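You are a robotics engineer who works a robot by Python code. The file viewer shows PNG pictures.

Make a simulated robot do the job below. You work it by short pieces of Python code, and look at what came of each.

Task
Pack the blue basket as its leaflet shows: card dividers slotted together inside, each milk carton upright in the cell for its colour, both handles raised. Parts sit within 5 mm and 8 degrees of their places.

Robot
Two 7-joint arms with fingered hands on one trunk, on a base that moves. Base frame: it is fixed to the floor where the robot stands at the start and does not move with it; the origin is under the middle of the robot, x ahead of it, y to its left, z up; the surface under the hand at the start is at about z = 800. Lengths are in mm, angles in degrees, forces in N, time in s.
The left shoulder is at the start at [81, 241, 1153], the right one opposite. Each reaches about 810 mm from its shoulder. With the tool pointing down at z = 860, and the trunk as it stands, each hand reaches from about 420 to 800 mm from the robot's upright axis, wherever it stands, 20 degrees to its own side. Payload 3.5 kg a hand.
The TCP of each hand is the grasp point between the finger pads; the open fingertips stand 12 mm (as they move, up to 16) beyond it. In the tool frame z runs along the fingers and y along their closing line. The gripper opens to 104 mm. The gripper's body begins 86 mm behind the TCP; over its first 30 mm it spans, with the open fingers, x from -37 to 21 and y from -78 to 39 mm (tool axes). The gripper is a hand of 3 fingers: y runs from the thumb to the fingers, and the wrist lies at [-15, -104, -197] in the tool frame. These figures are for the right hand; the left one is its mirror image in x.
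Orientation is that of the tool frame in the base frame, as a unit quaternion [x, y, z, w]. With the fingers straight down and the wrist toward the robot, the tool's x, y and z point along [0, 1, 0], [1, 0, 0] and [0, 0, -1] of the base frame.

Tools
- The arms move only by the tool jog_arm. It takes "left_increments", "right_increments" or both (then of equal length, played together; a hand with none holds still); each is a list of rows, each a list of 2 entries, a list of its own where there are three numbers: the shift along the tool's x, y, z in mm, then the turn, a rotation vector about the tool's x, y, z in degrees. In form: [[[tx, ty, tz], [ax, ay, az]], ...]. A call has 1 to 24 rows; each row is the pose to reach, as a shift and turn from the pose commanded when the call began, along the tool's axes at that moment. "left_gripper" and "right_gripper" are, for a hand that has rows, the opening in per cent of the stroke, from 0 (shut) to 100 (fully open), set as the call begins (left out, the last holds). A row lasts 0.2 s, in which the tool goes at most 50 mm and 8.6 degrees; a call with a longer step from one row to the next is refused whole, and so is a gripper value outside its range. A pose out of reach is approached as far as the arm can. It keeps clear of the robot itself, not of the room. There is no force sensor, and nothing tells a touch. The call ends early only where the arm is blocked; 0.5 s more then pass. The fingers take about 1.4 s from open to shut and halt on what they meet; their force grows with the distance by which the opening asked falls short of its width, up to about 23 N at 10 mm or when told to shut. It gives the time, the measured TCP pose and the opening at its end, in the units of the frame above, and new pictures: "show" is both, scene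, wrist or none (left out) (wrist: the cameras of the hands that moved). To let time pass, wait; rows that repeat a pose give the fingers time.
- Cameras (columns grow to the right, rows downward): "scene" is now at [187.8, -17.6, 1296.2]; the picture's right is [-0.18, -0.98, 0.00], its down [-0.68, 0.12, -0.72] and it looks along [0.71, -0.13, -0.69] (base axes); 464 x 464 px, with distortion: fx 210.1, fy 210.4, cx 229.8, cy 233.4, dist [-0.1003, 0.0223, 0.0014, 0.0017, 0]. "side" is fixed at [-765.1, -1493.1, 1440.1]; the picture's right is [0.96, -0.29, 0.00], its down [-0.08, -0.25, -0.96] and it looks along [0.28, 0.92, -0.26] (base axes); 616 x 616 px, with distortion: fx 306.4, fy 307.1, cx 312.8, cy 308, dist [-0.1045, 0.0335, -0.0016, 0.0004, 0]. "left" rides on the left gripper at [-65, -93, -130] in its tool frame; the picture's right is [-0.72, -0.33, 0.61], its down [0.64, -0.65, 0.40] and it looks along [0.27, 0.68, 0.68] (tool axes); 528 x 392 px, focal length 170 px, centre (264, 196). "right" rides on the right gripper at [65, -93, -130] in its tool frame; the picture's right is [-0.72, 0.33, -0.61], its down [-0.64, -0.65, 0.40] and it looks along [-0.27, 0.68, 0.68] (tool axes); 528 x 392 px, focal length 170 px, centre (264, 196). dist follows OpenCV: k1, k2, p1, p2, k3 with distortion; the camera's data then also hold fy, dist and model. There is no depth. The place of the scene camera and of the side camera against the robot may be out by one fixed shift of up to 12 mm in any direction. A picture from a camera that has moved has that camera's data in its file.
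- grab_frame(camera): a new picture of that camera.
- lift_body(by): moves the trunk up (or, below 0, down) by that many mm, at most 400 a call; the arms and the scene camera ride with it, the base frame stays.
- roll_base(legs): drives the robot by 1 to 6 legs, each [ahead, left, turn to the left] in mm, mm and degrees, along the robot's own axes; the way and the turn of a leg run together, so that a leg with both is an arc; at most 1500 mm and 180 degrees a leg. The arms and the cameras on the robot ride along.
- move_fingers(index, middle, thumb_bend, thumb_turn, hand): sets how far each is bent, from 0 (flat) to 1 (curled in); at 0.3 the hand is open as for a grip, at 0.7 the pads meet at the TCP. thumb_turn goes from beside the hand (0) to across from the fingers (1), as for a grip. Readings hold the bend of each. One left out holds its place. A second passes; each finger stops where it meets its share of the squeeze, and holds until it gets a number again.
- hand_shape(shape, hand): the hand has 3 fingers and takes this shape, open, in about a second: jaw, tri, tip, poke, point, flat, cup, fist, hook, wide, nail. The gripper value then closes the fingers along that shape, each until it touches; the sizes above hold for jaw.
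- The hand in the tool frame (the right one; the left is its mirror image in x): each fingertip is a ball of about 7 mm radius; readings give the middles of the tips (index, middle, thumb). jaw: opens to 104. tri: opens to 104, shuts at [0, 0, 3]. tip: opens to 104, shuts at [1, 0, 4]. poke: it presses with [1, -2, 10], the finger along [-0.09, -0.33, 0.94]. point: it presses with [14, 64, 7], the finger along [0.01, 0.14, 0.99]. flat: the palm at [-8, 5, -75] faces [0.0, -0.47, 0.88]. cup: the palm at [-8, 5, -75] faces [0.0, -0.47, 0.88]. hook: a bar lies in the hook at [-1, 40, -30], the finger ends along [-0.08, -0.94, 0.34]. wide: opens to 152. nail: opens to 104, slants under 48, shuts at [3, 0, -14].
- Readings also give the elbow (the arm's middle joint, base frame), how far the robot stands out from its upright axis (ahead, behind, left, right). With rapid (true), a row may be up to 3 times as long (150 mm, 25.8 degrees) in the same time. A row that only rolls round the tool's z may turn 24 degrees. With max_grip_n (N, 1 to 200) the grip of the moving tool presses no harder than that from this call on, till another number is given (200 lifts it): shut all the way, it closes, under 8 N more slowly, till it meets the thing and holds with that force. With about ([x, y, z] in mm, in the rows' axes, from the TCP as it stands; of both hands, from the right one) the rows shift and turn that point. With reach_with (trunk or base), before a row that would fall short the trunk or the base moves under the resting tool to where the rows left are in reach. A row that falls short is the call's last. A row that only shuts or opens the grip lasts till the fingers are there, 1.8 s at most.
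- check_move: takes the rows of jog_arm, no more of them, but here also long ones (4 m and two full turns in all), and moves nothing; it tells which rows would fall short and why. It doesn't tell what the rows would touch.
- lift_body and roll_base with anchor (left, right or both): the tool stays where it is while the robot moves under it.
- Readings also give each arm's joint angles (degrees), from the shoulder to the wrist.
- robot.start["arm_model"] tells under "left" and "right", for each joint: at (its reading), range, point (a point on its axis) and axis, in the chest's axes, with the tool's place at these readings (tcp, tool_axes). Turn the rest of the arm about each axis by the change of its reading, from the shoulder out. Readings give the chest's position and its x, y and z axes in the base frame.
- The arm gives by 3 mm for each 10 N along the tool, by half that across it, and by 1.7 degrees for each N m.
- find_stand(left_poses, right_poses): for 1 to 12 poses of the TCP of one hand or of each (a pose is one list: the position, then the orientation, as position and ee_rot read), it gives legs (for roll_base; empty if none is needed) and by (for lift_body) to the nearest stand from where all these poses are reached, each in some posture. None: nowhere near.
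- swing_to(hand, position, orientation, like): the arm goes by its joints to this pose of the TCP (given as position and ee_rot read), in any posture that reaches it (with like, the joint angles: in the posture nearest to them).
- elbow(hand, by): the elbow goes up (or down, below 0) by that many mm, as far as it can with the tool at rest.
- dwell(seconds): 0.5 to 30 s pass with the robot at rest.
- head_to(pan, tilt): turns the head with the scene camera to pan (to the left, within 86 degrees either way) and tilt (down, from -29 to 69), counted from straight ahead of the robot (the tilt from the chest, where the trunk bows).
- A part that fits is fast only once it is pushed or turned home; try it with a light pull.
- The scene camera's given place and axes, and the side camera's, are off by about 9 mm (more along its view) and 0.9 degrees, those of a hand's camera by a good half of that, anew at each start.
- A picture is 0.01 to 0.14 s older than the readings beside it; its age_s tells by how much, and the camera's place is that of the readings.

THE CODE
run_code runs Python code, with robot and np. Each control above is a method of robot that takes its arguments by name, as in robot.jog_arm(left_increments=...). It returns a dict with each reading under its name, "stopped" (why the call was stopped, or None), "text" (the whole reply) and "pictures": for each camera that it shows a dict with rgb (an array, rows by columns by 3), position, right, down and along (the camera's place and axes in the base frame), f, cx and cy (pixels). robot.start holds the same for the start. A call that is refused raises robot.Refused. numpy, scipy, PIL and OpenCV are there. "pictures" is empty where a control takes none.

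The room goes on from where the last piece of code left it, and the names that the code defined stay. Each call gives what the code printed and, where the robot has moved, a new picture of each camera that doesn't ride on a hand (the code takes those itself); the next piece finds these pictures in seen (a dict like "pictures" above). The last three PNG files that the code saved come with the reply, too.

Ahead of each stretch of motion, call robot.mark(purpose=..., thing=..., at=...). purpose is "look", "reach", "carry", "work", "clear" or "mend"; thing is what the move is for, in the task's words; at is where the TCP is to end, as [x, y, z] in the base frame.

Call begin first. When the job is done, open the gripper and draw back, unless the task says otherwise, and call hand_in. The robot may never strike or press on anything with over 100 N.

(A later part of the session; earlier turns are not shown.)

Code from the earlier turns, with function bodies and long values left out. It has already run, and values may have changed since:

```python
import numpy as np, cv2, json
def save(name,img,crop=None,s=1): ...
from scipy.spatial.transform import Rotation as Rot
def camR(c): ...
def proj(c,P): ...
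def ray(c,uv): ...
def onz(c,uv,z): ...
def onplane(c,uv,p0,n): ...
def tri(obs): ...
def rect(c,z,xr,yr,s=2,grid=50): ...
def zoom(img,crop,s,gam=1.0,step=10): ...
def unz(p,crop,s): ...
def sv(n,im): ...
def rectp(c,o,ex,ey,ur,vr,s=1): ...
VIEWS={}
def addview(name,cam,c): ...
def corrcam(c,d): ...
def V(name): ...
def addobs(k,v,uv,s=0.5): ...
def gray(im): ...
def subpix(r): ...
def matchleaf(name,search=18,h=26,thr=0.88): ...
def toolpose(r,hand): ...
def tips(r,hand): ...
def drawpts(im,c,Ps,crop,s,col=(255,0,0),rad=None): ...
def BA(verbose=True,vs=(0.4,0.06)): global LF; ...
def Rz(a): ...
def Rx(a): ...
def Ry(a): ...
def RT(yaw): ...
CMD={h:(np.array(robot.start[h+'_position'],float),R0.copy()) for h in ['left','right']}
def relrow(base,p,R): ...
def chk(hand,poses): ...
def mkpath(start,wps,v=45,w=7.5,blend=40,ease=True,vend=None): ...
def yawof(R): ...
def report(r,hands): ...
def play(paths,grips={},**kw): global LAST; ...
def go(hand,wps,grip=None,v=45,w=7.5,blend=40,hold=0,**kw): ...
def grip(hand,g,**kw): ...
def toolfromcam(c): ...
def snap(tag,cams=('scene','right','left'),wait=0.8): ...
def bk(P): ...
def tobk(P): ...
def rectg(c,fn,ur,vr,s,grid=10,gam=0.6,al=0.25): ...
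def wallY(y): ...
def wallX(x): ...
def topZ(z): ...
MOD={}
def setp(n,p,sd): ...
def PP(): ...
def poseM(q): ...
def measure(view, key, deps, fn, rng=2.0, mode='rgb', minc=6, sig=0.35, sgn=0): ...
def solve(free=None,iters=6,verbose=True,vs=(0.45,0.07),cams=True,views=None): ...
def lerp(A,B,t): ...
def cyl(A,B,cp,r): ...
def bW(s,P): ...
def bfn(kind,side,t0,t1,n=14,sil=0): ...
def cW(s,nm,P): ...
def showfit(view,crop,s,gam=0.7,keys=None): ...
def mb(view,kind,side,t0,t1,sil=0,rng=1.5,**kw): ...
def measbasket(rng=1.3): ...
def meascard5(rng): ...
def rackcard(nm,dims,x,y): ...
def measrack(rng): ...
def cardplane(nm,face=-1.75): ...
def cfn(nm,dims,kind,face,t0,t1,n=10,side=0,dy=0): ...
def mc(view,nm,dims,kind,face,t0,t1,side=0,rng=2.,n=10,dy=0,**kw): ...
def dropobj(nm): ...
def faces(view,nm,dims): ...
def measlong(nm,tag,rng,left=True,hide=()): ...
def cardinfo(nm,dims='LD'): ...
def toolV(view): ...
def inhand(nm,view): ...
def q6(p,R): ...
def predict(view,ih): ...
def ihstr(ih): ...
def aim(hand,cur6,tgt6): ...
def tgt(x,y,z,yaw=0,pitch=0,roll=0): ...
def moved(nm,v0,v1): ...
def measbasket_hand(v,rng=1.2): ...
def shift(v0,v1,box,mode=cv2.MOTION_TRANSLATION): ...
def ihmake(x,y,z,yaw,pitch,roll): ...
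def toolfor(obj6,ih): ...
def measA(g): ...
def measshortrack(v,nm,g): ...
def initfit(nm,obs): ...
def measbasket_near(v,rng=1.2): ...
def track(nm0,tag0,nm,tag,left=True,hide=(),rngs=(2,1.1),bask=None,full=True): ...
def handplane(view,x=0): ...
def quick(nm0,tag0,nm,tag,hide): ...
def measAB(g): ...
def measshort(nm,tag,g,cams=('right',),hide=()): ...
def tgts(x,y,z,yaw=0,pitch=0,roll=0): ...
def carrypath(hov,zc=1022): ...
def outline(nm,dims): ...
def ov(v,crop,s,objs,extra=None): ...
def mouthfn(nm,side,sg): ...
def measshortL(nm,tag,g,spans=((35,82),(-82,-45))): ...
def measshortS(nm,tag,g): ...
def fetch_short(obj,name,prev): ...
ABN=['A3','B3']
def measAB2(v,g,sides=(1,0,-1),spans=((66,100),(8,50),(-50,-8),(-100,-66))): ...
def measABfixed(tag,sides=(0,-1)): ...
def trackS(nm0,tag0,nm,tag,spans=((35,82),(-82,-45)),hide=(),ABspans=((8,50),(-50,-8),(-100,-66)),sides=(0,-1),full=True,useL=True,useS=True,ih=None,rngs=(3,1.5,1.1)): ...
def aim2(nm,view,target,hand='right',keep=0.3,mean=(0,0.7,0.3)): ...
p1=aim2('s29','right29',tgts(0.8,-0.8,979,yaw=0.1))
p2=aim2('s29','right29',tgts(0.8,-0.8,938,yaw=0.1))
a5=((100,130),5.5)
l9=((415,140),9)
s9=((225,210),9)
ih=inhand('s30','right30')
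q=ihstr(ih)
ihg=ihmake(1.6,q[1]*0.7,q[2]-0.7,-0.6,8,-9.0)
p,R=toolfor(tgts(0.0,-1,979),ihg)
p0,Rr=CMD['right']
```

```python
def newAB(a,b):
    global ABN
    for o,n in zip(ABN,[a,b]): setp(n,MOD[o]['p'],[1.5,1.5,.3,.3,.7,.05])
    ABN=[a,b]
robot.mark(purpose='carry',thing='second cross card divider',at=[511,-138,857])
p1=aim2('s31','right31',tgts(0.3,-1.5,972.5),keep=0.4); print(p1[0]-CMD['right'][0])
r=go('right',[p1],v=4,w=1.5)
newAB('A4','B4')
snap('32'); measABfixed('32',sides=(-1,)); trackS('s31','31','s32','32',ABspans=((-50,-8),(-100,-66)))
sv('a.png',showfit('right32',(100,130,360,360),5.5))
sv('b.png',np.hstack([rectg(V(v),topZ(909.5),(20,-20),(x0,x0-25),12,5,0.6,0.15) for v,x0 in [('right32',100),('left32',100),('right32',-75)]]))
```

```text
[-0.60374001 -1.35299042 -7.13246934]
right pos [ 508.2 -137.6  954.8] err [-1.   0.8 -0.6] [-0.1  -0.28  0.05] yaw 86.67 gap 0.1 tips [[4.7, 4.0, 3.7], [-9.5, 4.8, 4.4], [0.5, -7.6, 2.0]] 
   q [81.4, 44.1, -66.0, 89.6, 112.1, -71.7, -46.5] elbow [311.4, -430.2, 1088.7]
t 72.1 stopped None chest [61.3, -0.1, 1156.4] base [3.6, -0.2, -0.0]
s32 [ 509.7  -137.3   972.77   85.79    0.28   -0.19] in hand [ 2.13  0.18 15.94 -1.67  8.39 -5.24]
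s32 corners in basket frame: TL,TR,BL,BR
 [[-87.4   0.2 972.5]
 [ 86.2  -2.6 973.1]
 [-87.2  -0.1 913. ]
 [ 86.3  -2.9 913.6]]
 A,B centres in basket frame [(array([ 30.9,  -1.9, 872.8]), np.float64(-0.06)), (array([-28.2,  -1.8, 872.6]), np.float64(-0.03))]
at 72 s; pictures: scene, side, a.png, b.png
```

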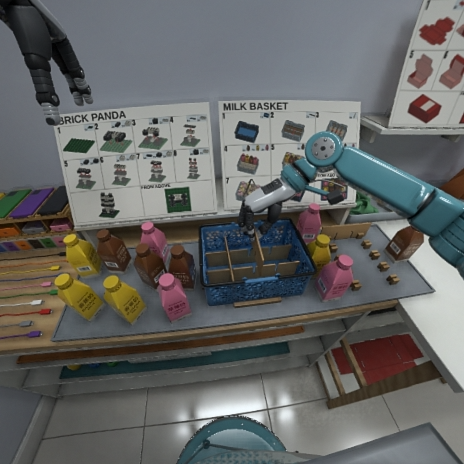

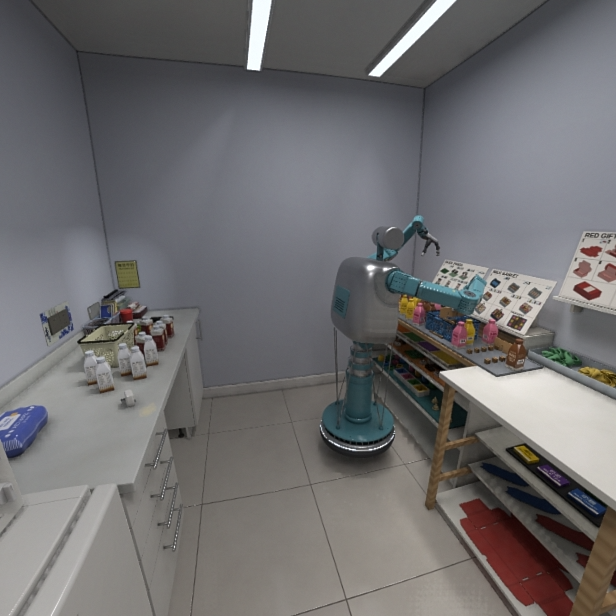

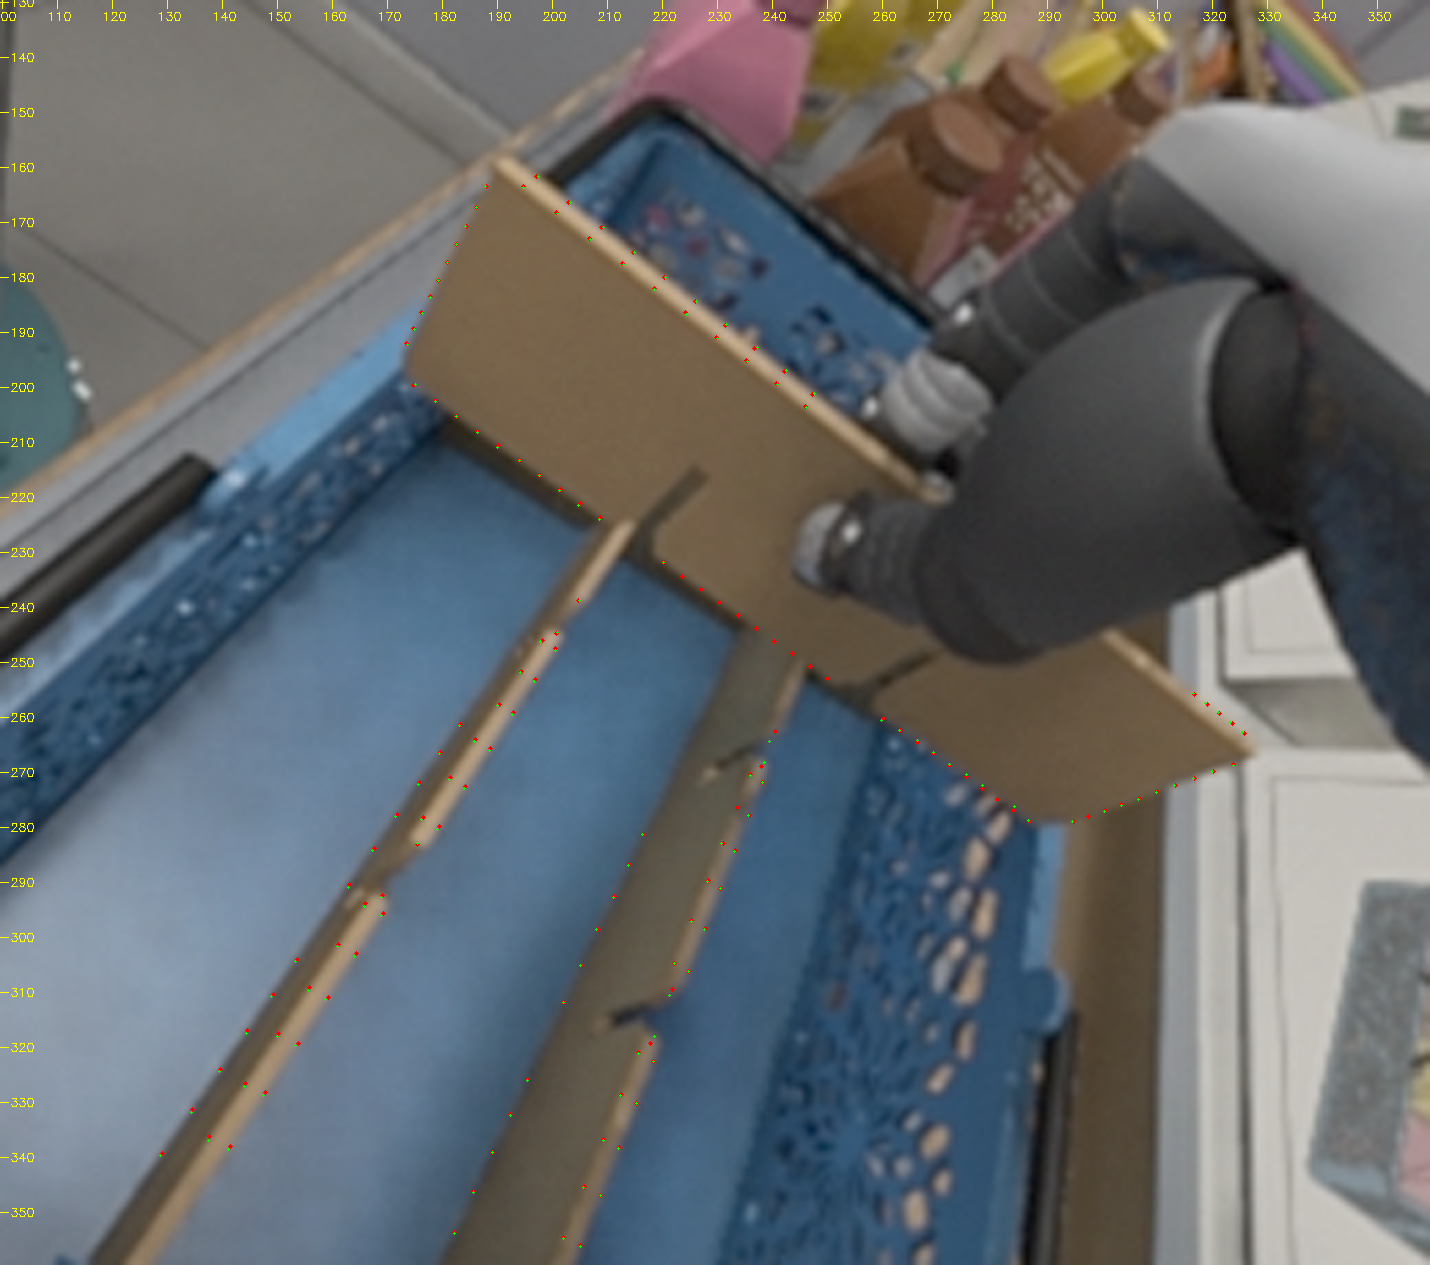

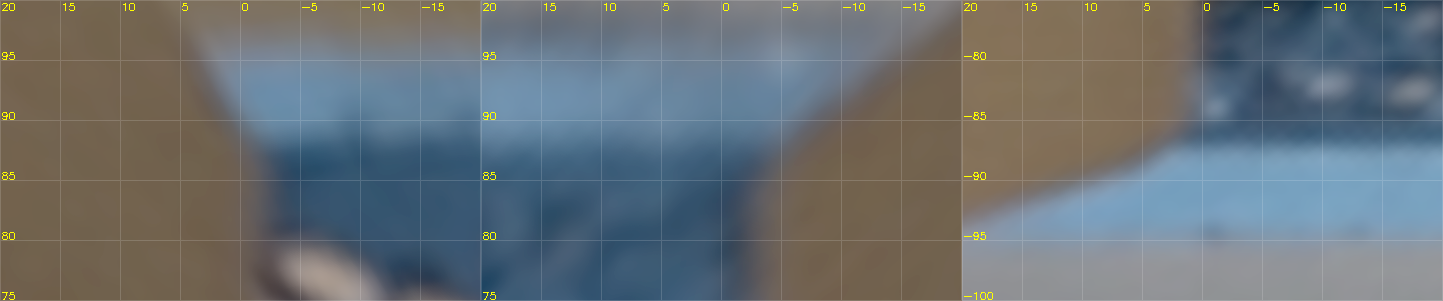

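```python
cur=MOD['s32']['p']; p1=aim2('s32','right32',tgts(0.5,-1.8,971.5),keep=0.7); p2=aim2('s32','right32',tgts(0.5,-1.8,957),keep=0.7); print(p2[0]-CMD['right'][0])
r=play({'right':[p1]+mkpath(p1,[p2],v=4)})
snap('33'); trackS('s32','32','s33','33',hide=[('right','endL')],ABspans=((-50,-8),(-100,-66)),sides=(-1,))
sv('a.png',showfit('right33',(100,130,360,360),4))
```

```text
[  0.81803133  -0.40557049 -15.46564048]
right pos [ 510.2 -138.4  940.7] err [0.1 0.4 0.7] [ 0.23 -0.23 -0.01] yaw 87.55 gap 0.1 tips [[4.7, 4.0, 3.7], [-10.2, 3.6, 4.7], [1.3, -6.8, 1.8]] 
   q [79.6, 43.5, -65.9, 87.8, 112.2, -71.5, -49.4] elbow [308.0, -428.7, 1081.3]
t 73.8 stopped None chest [61.3, -0.1, 1156.4] base [3.6, -0.2, -0.0]
s33 [ 511.8  -138.45  957.39   86.04   -0.4    -0.21] in hand [ 1.94  0.82 16.27 -2.31  8.2  -5.55]
s33 corners in basket frame: TL,TR,BL,BR
 [[-85.3  -1.2 957.1]
 [ 88.2  -3.3 957.7]
 [-85.1  -0.8 897.6]
 [ 88.4  -2.9 898.3]]
 A,B centres in basket frame [(array([ 30.9,  -0.8, 872.8]), np.float64(0.03)), (array([-28. ,  -2. , 872.6]), np.float64(0.01))]
at 74 s; pictures: scene, side, a.png
```

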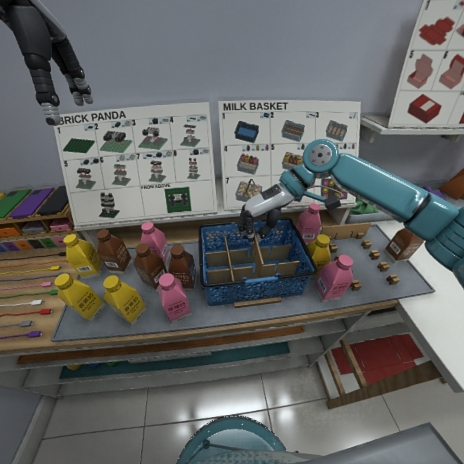

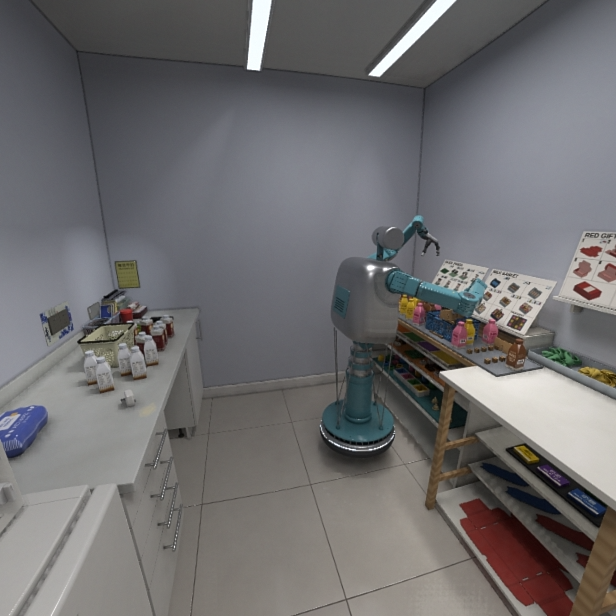

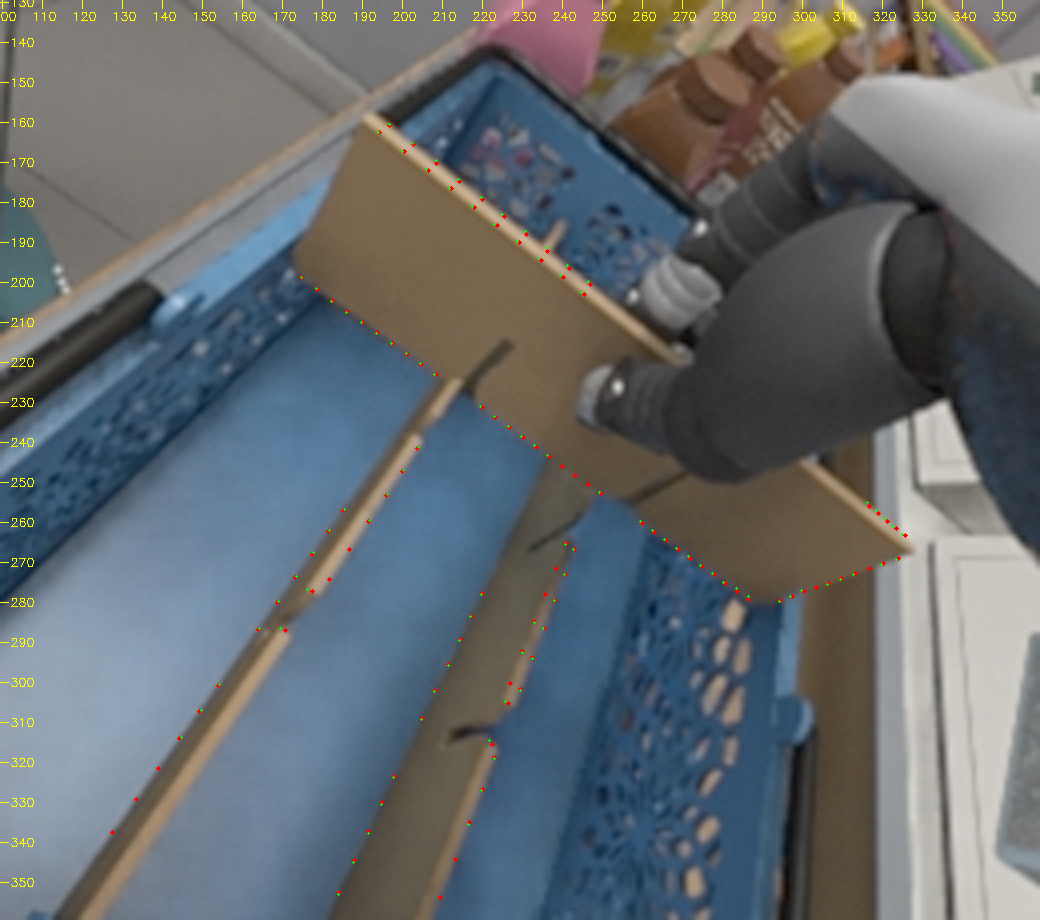

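```python
def zerr(r,h='right'): return r[h+'_position'][2]-CMD[h][0][2]
p1=aim2('s33','right33',tgts(0.7,-1.5,954,yaw=0.1),keep=0.7); p2=aim2('s33','right33',tgts(0.7,-1.5,932,yaw=0.1),keep=0.7); p3=aim2('s33','right33',tgts(0.7,-1.5,908,yaw=0.1),keep=0.7)
r=play({'right':[p1]+mkpath(p1,[p2],v=6,ease=False)})
if zerr(r)<2.5: r=play({'right':mkpath(p2,[p3],v=6,ease=False)})
snap('34'); trackS('s33','33','s34','34',hide=[('right','endL')],ABspans=((-50,-8),(-100,-66)),sides=(-1,),spans=((40,82),(-82,-50)))
sv('a.png',showfit('right34',(100,130,360,360),5.5))
```

```text
right pos [ 508.5 -137.5  912.9] err [-1.1  0.5 -1.9] [ 0.12 -0.12  0.15] yaw 88.47 gap 0.1 tips [[7.2, 5.0, 4.6], [-11.2, 4.9, 4.3], [1.9, -7.6, 2.1]] 
   q [76.9, 42.7, -66.4, 86.5, 111.0, -70.6, -52.3] elbow [305.3, -423.1, 1072.4]
t 75.2 stopped None chest [61.3, -0.1, 1156.4] base [3.6, -0.2, -0.0]
right pos [ 509.6 -138.   892.3] err [-0.   0.   1.5] [ 0.01 -0.25  0.26] yaw 88.59 gap 0.1 tips [[7.2, 5.0, 4.6], [-11.2, 4.9, 4.3], [1.9, -7.6, 2.1]] 
   q [75.6, 42.5, -68.3, 85.6, 111.0, -68.3, -54.6] elbow [303.2, -424.7, 1060.9]
t 76.4 stopped None chest [61.3, -0.1, 1156.5] base [3.6, -0.2, -0.0]
s34 [ 514.29 -138.19  909.53   83.3     0.37   -0.05] in hand [ 1.37 -1.9  17.12 -6.01  8.15 -6.07]
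s34 corners in basket frame: TL,TR,BL,BR
 [[-82.6   3.3 909.5]
 [ 90.6  -7.1 909.6]
 [-82.6   2.9 850.1]
 [ 90.6  -7.5 850.2]]
 A,B centres in basket frame [(array([ 31. ,  -0.5, 872.7]), np.float64(0.06)), (array([-28. ,  -1.7, 872.6]), np.float64(0.03))]
at 77 s; pictures: scene, side, a.png
```

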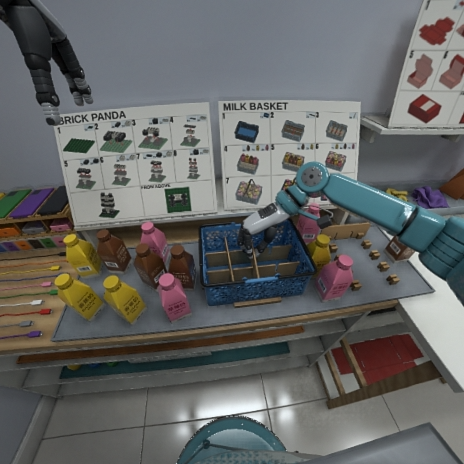

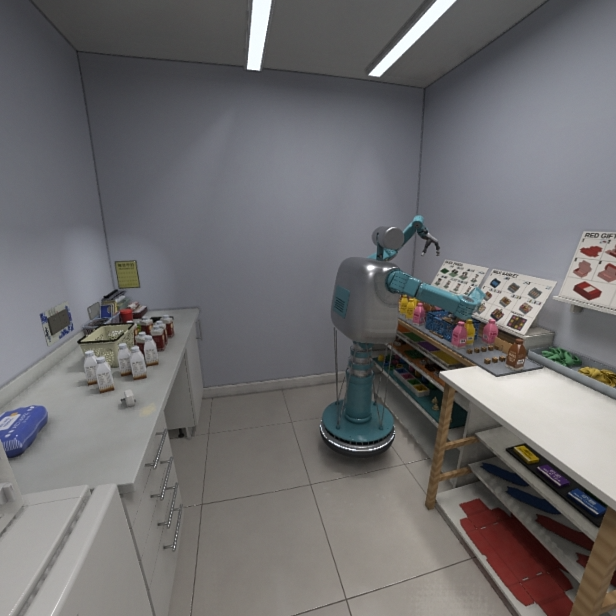

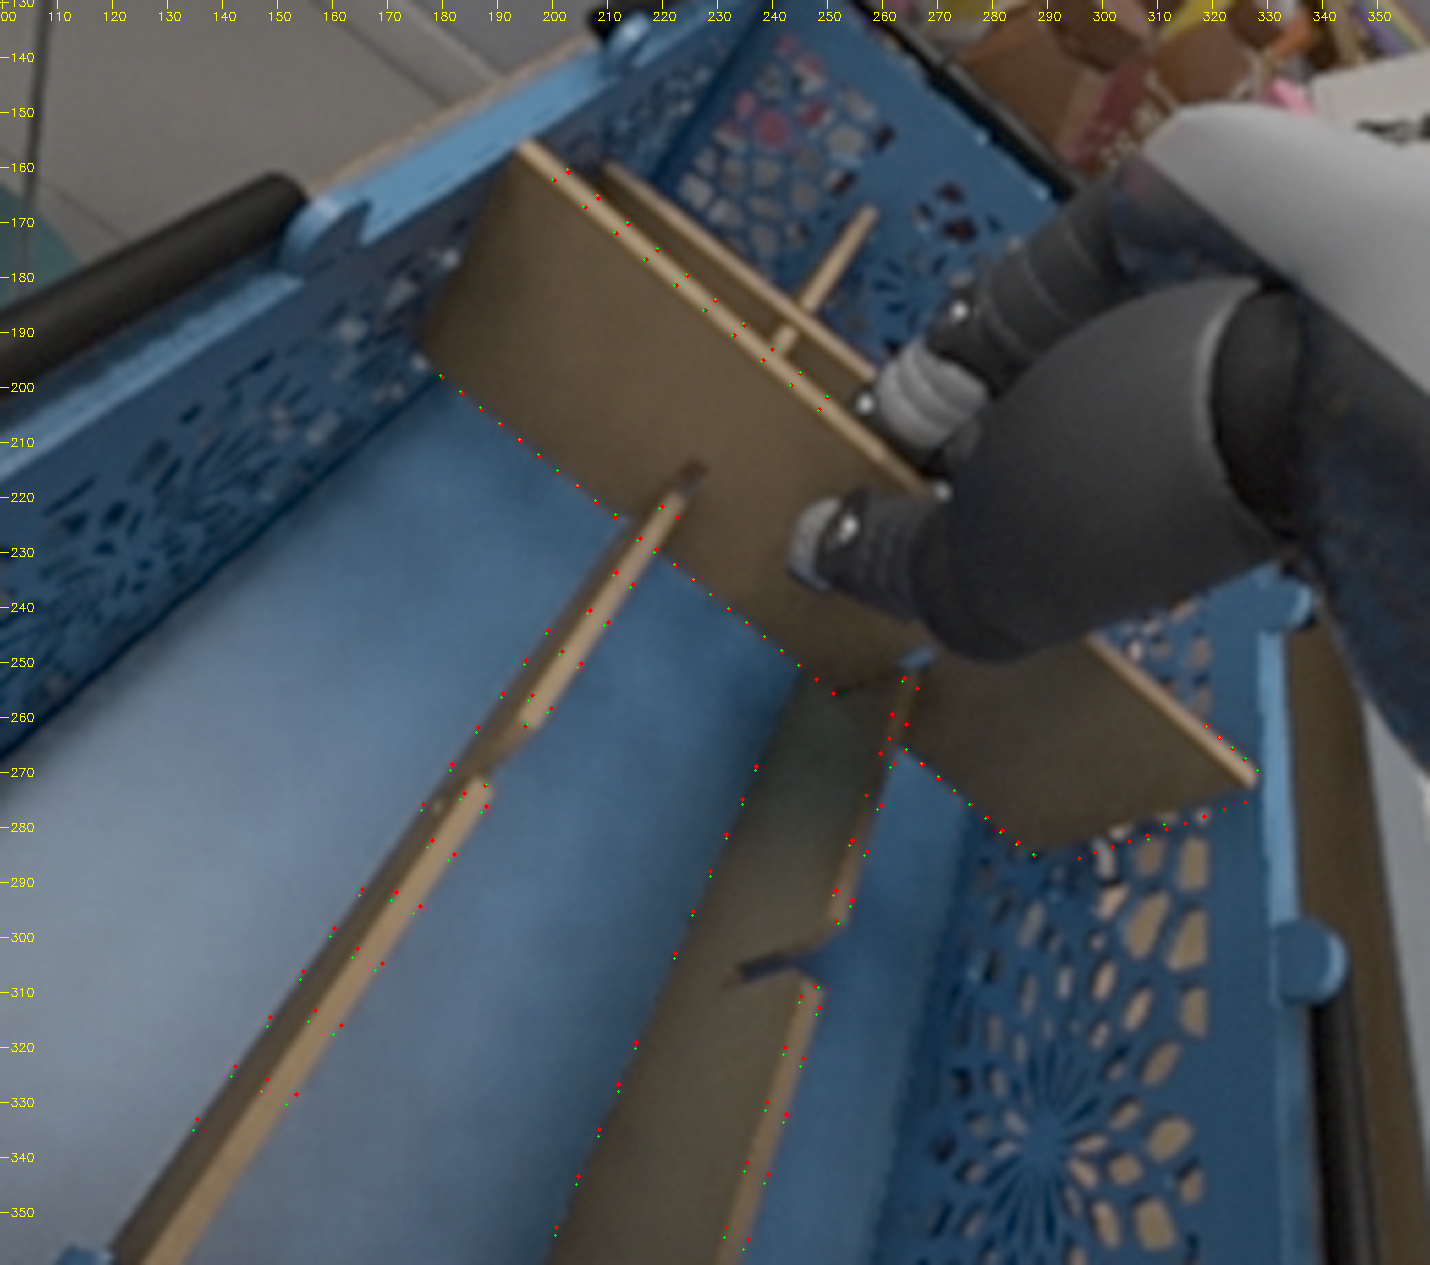

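```python
dropobj('s34')
cur=MOD['s34']['p'].copy(); c_=tobk(cur[:3]); cur[:3]=bk([1.2,c_[1],c_[2]])
p1=aim('right',cur,tgts(1.2,-1.2,907,yaw=0.3)); print(p1[0]-CMD['right'][0])
r=go('right',[p1],v=4,w=1.5)
MOD['s34']['p'][:]=cur
snap('35'); trackS('s34','34','s35','35',hide=[('right','endL')],ABspans=((-50,-8),(-100,-66)),sides=(-1,),spans=((40,82),(-82,-50)),full=False)
sv('a.png',showfit('right35',(140,130,360,320),6.5))
sv('b.png',np.hstack([ov('scene35',(225,210,285,300),9,[('s35','SD')]),ov('left35',(415,140,528,230),9,[('s35','SD')])]))
```

```text
[ 0.03630266  0.70914807 -2.53374983]
right pos [ 509.3 -136.6  888.8] err [-0.4  0.7  0.5] [0.26 0.06 0.1 ] yaw 92.11 gap 0.1 tips [[3.8, 5.0, 3.5], [-10.2, 2.8, 3.3], [1.4, -7.5, 1.8]] 
   q [75.5, 40.4, -68.0, 82.1, 112.6, -71.4, -59.1] elbow [311.0, -415.8, 1063.0]
t 77.8 stopped None chest [61.2, -0.1, 1156.5] base [3.6, -0.2, -0.0]
s35 [ 512.92 -135.46  907.08   82.32   -0.1    -0.4 ] in hand [  1.25  -1.41  16.96 -10.73   7.61  -7.44]
s35 corners in basket frame: TL,TR,BL,BR
 [[-84.    7.4 906.5]
 [ 89.   -5.9 907.7]
 [-83.6   7.5 847.1]
 [ 89.4  -5.9 848.3]]
 A,B centres in basket frame [(array([ 31. ,  -0.5, 872.7]), np.float64(0.06)), (array([-28. ,  -1.7, 872.6]), np.float64(0.03))]
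at 78 s; pictures: scene, side, a.png, b.png
```

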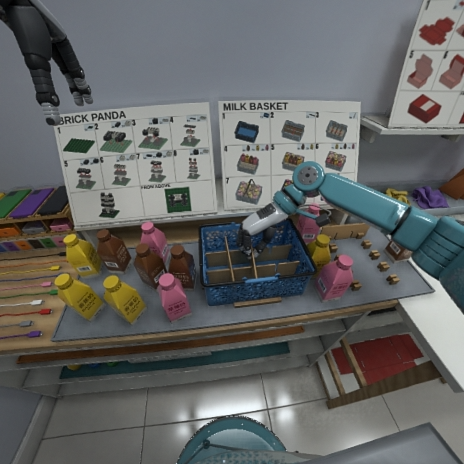

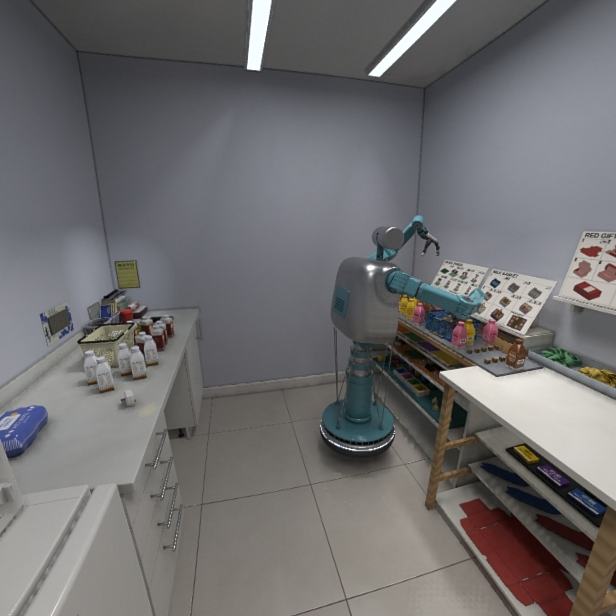

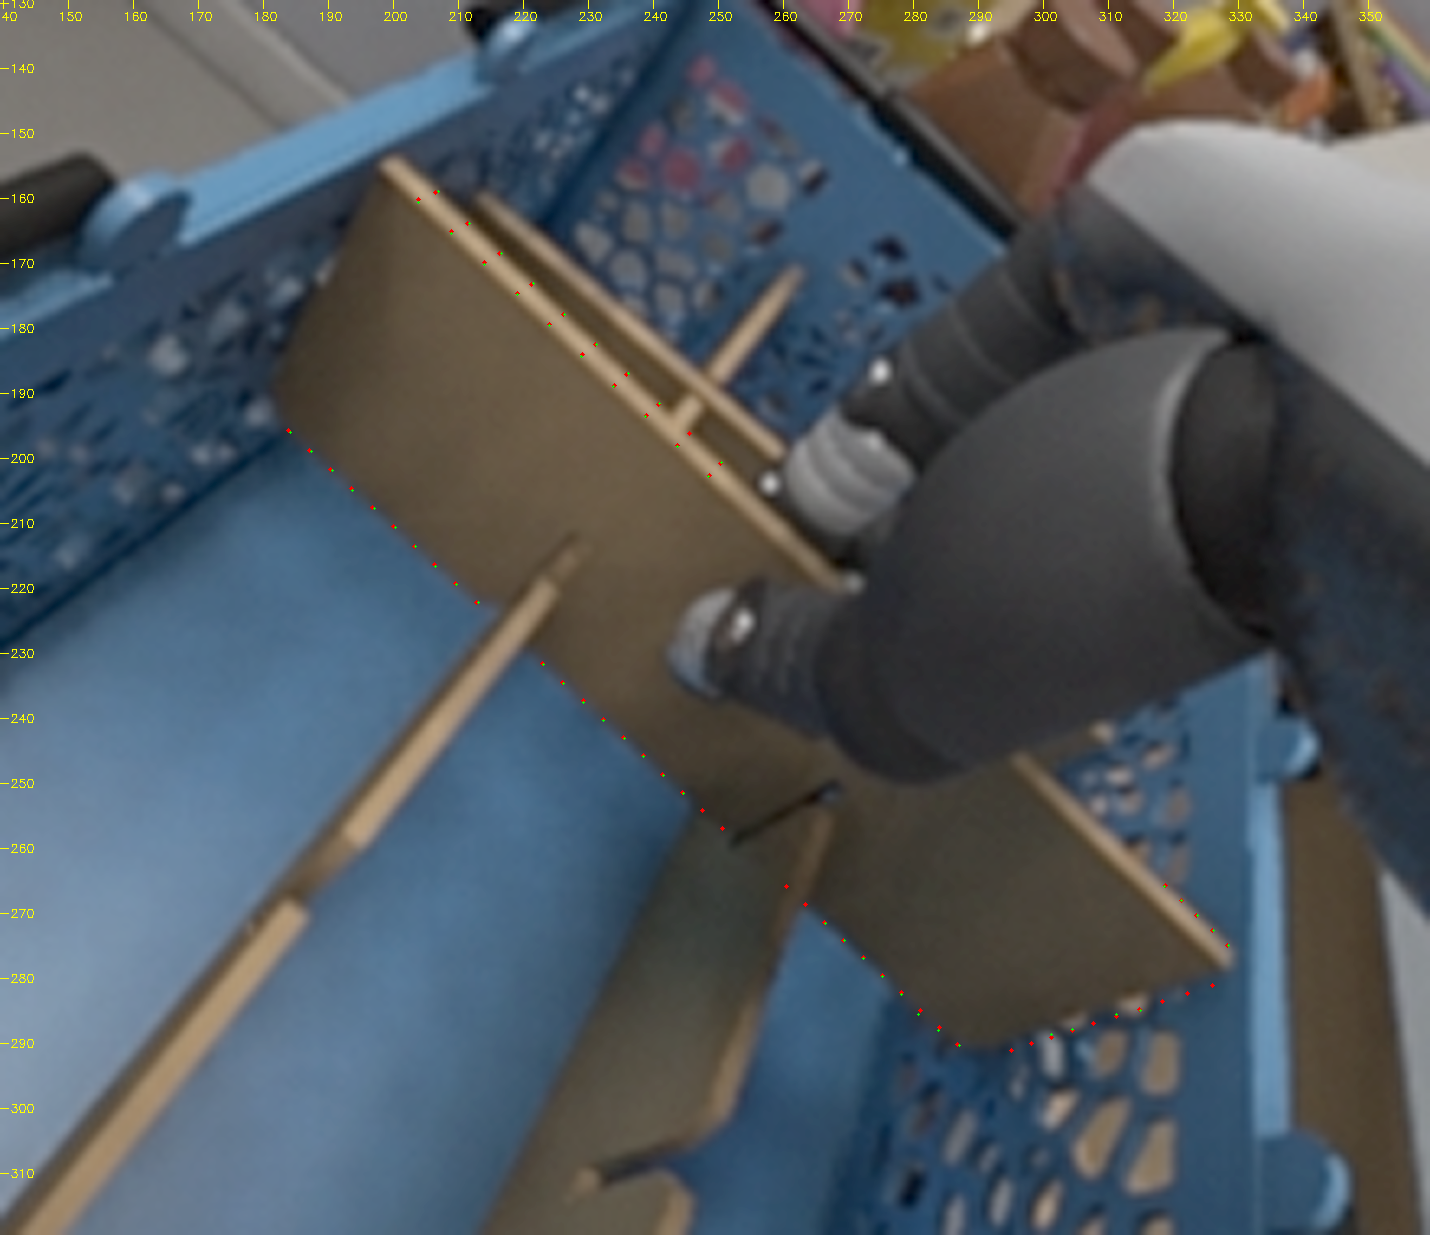

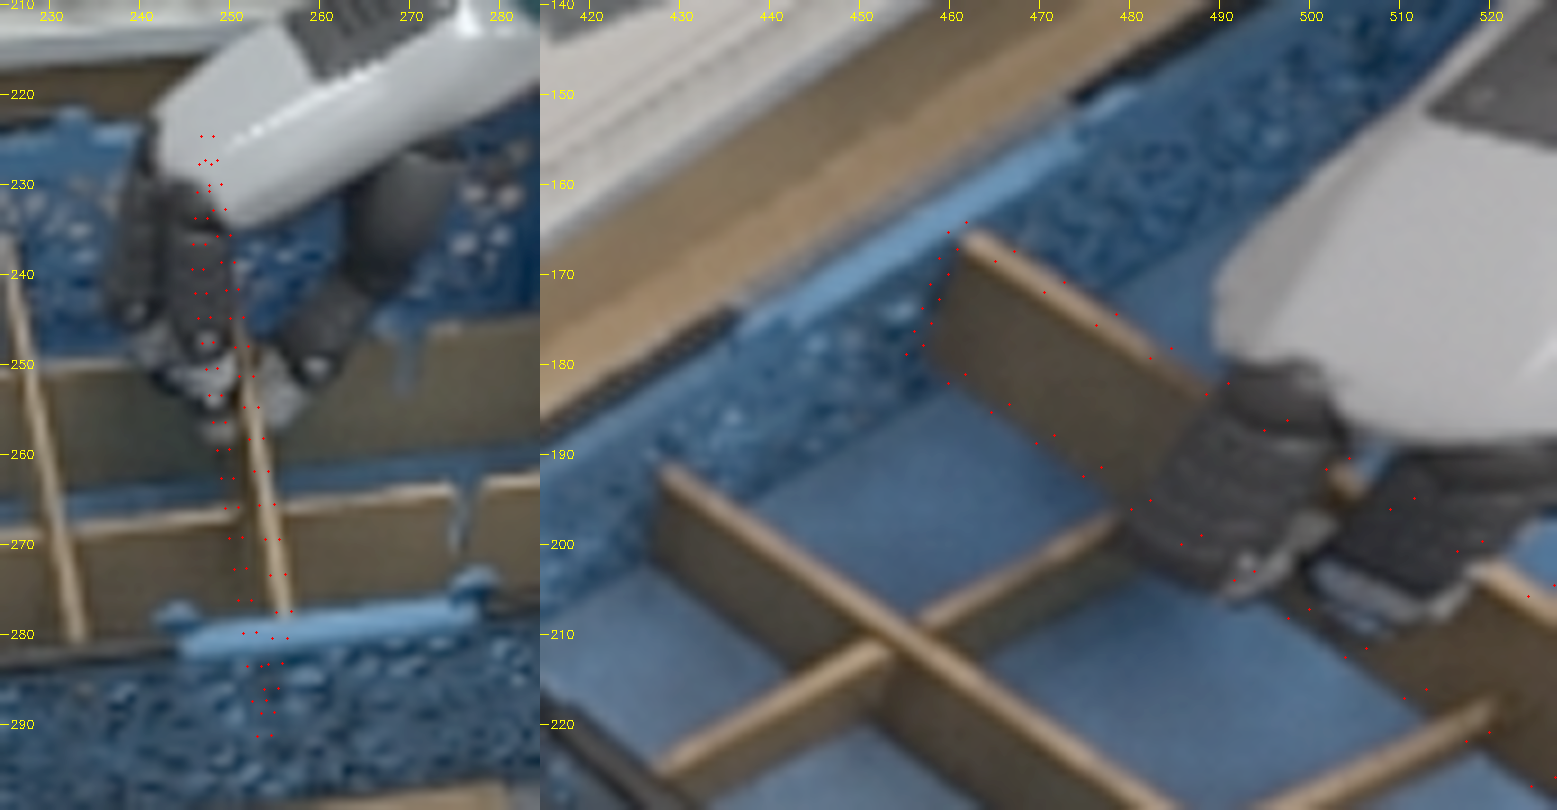

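```python
robot.mark(purpose='mend',thing='second cross card divider',at=[509,-138,886])
dropobj('s35')
p,R=CMD['right']; p1=(p+[-0.2,-1.9,-2.5],R)
r=play({'right':[p1,p1]})
r=play({'right':[p1]},{'right':12})
snap('36')
sv('a.png',zoom(VIEWS['right36']['rgb'],(140,130,360,320),6.5,.7))
sv('b.png',np.hstack([zoom(VIEWS['scene36']['rgb'],(225,210,285,300),9,.7),zoom(VIEWS['left36']['rgb'],(415,140,528,230),9,.7)]))
```

```text
right pos [ 508.1 -139.4  885.5] err [-1.4 -0.2 -0.3] [0.26 0.06 0.1 ] yaw 92.11 gap 0.1 tips [[5.0, 4.6, 3.6], [-10.2, 2.8, 3.3], [1.4, -7.5, 1.8]] 
   q [75.0, 40.7, -67.9, 82.2, 112.5, -71.3, -59.5] elbow [309.5, -417.8, 1057.3]
t 78.5 stopped None chest [61.4, 0.0, 1156.5] base [3.6, -0.2, -0.0]
right pos [ 507.7 -139.7  885.5] err [-1.8 -0.5 -0.3] [0.26 0.06 0.1 ] yaw 92.11 gap 15.5 tips [[5.9, 13.9, 4.1], [-11.2, 12.9, 2.6], [0.4, -15.0, 2.9]] 
   q [75.0, 40.8, -67.9, 82.3, 112.5, -71.3, -59.4] elbow [309.5, -417.8, 1057.3]
t 80.0 stopped None chest [61.2, -0.1, 1156.5] base [3.6, -0.2, -0.0]
at 80 s; pictures: scene, side, a.png, b.png
```

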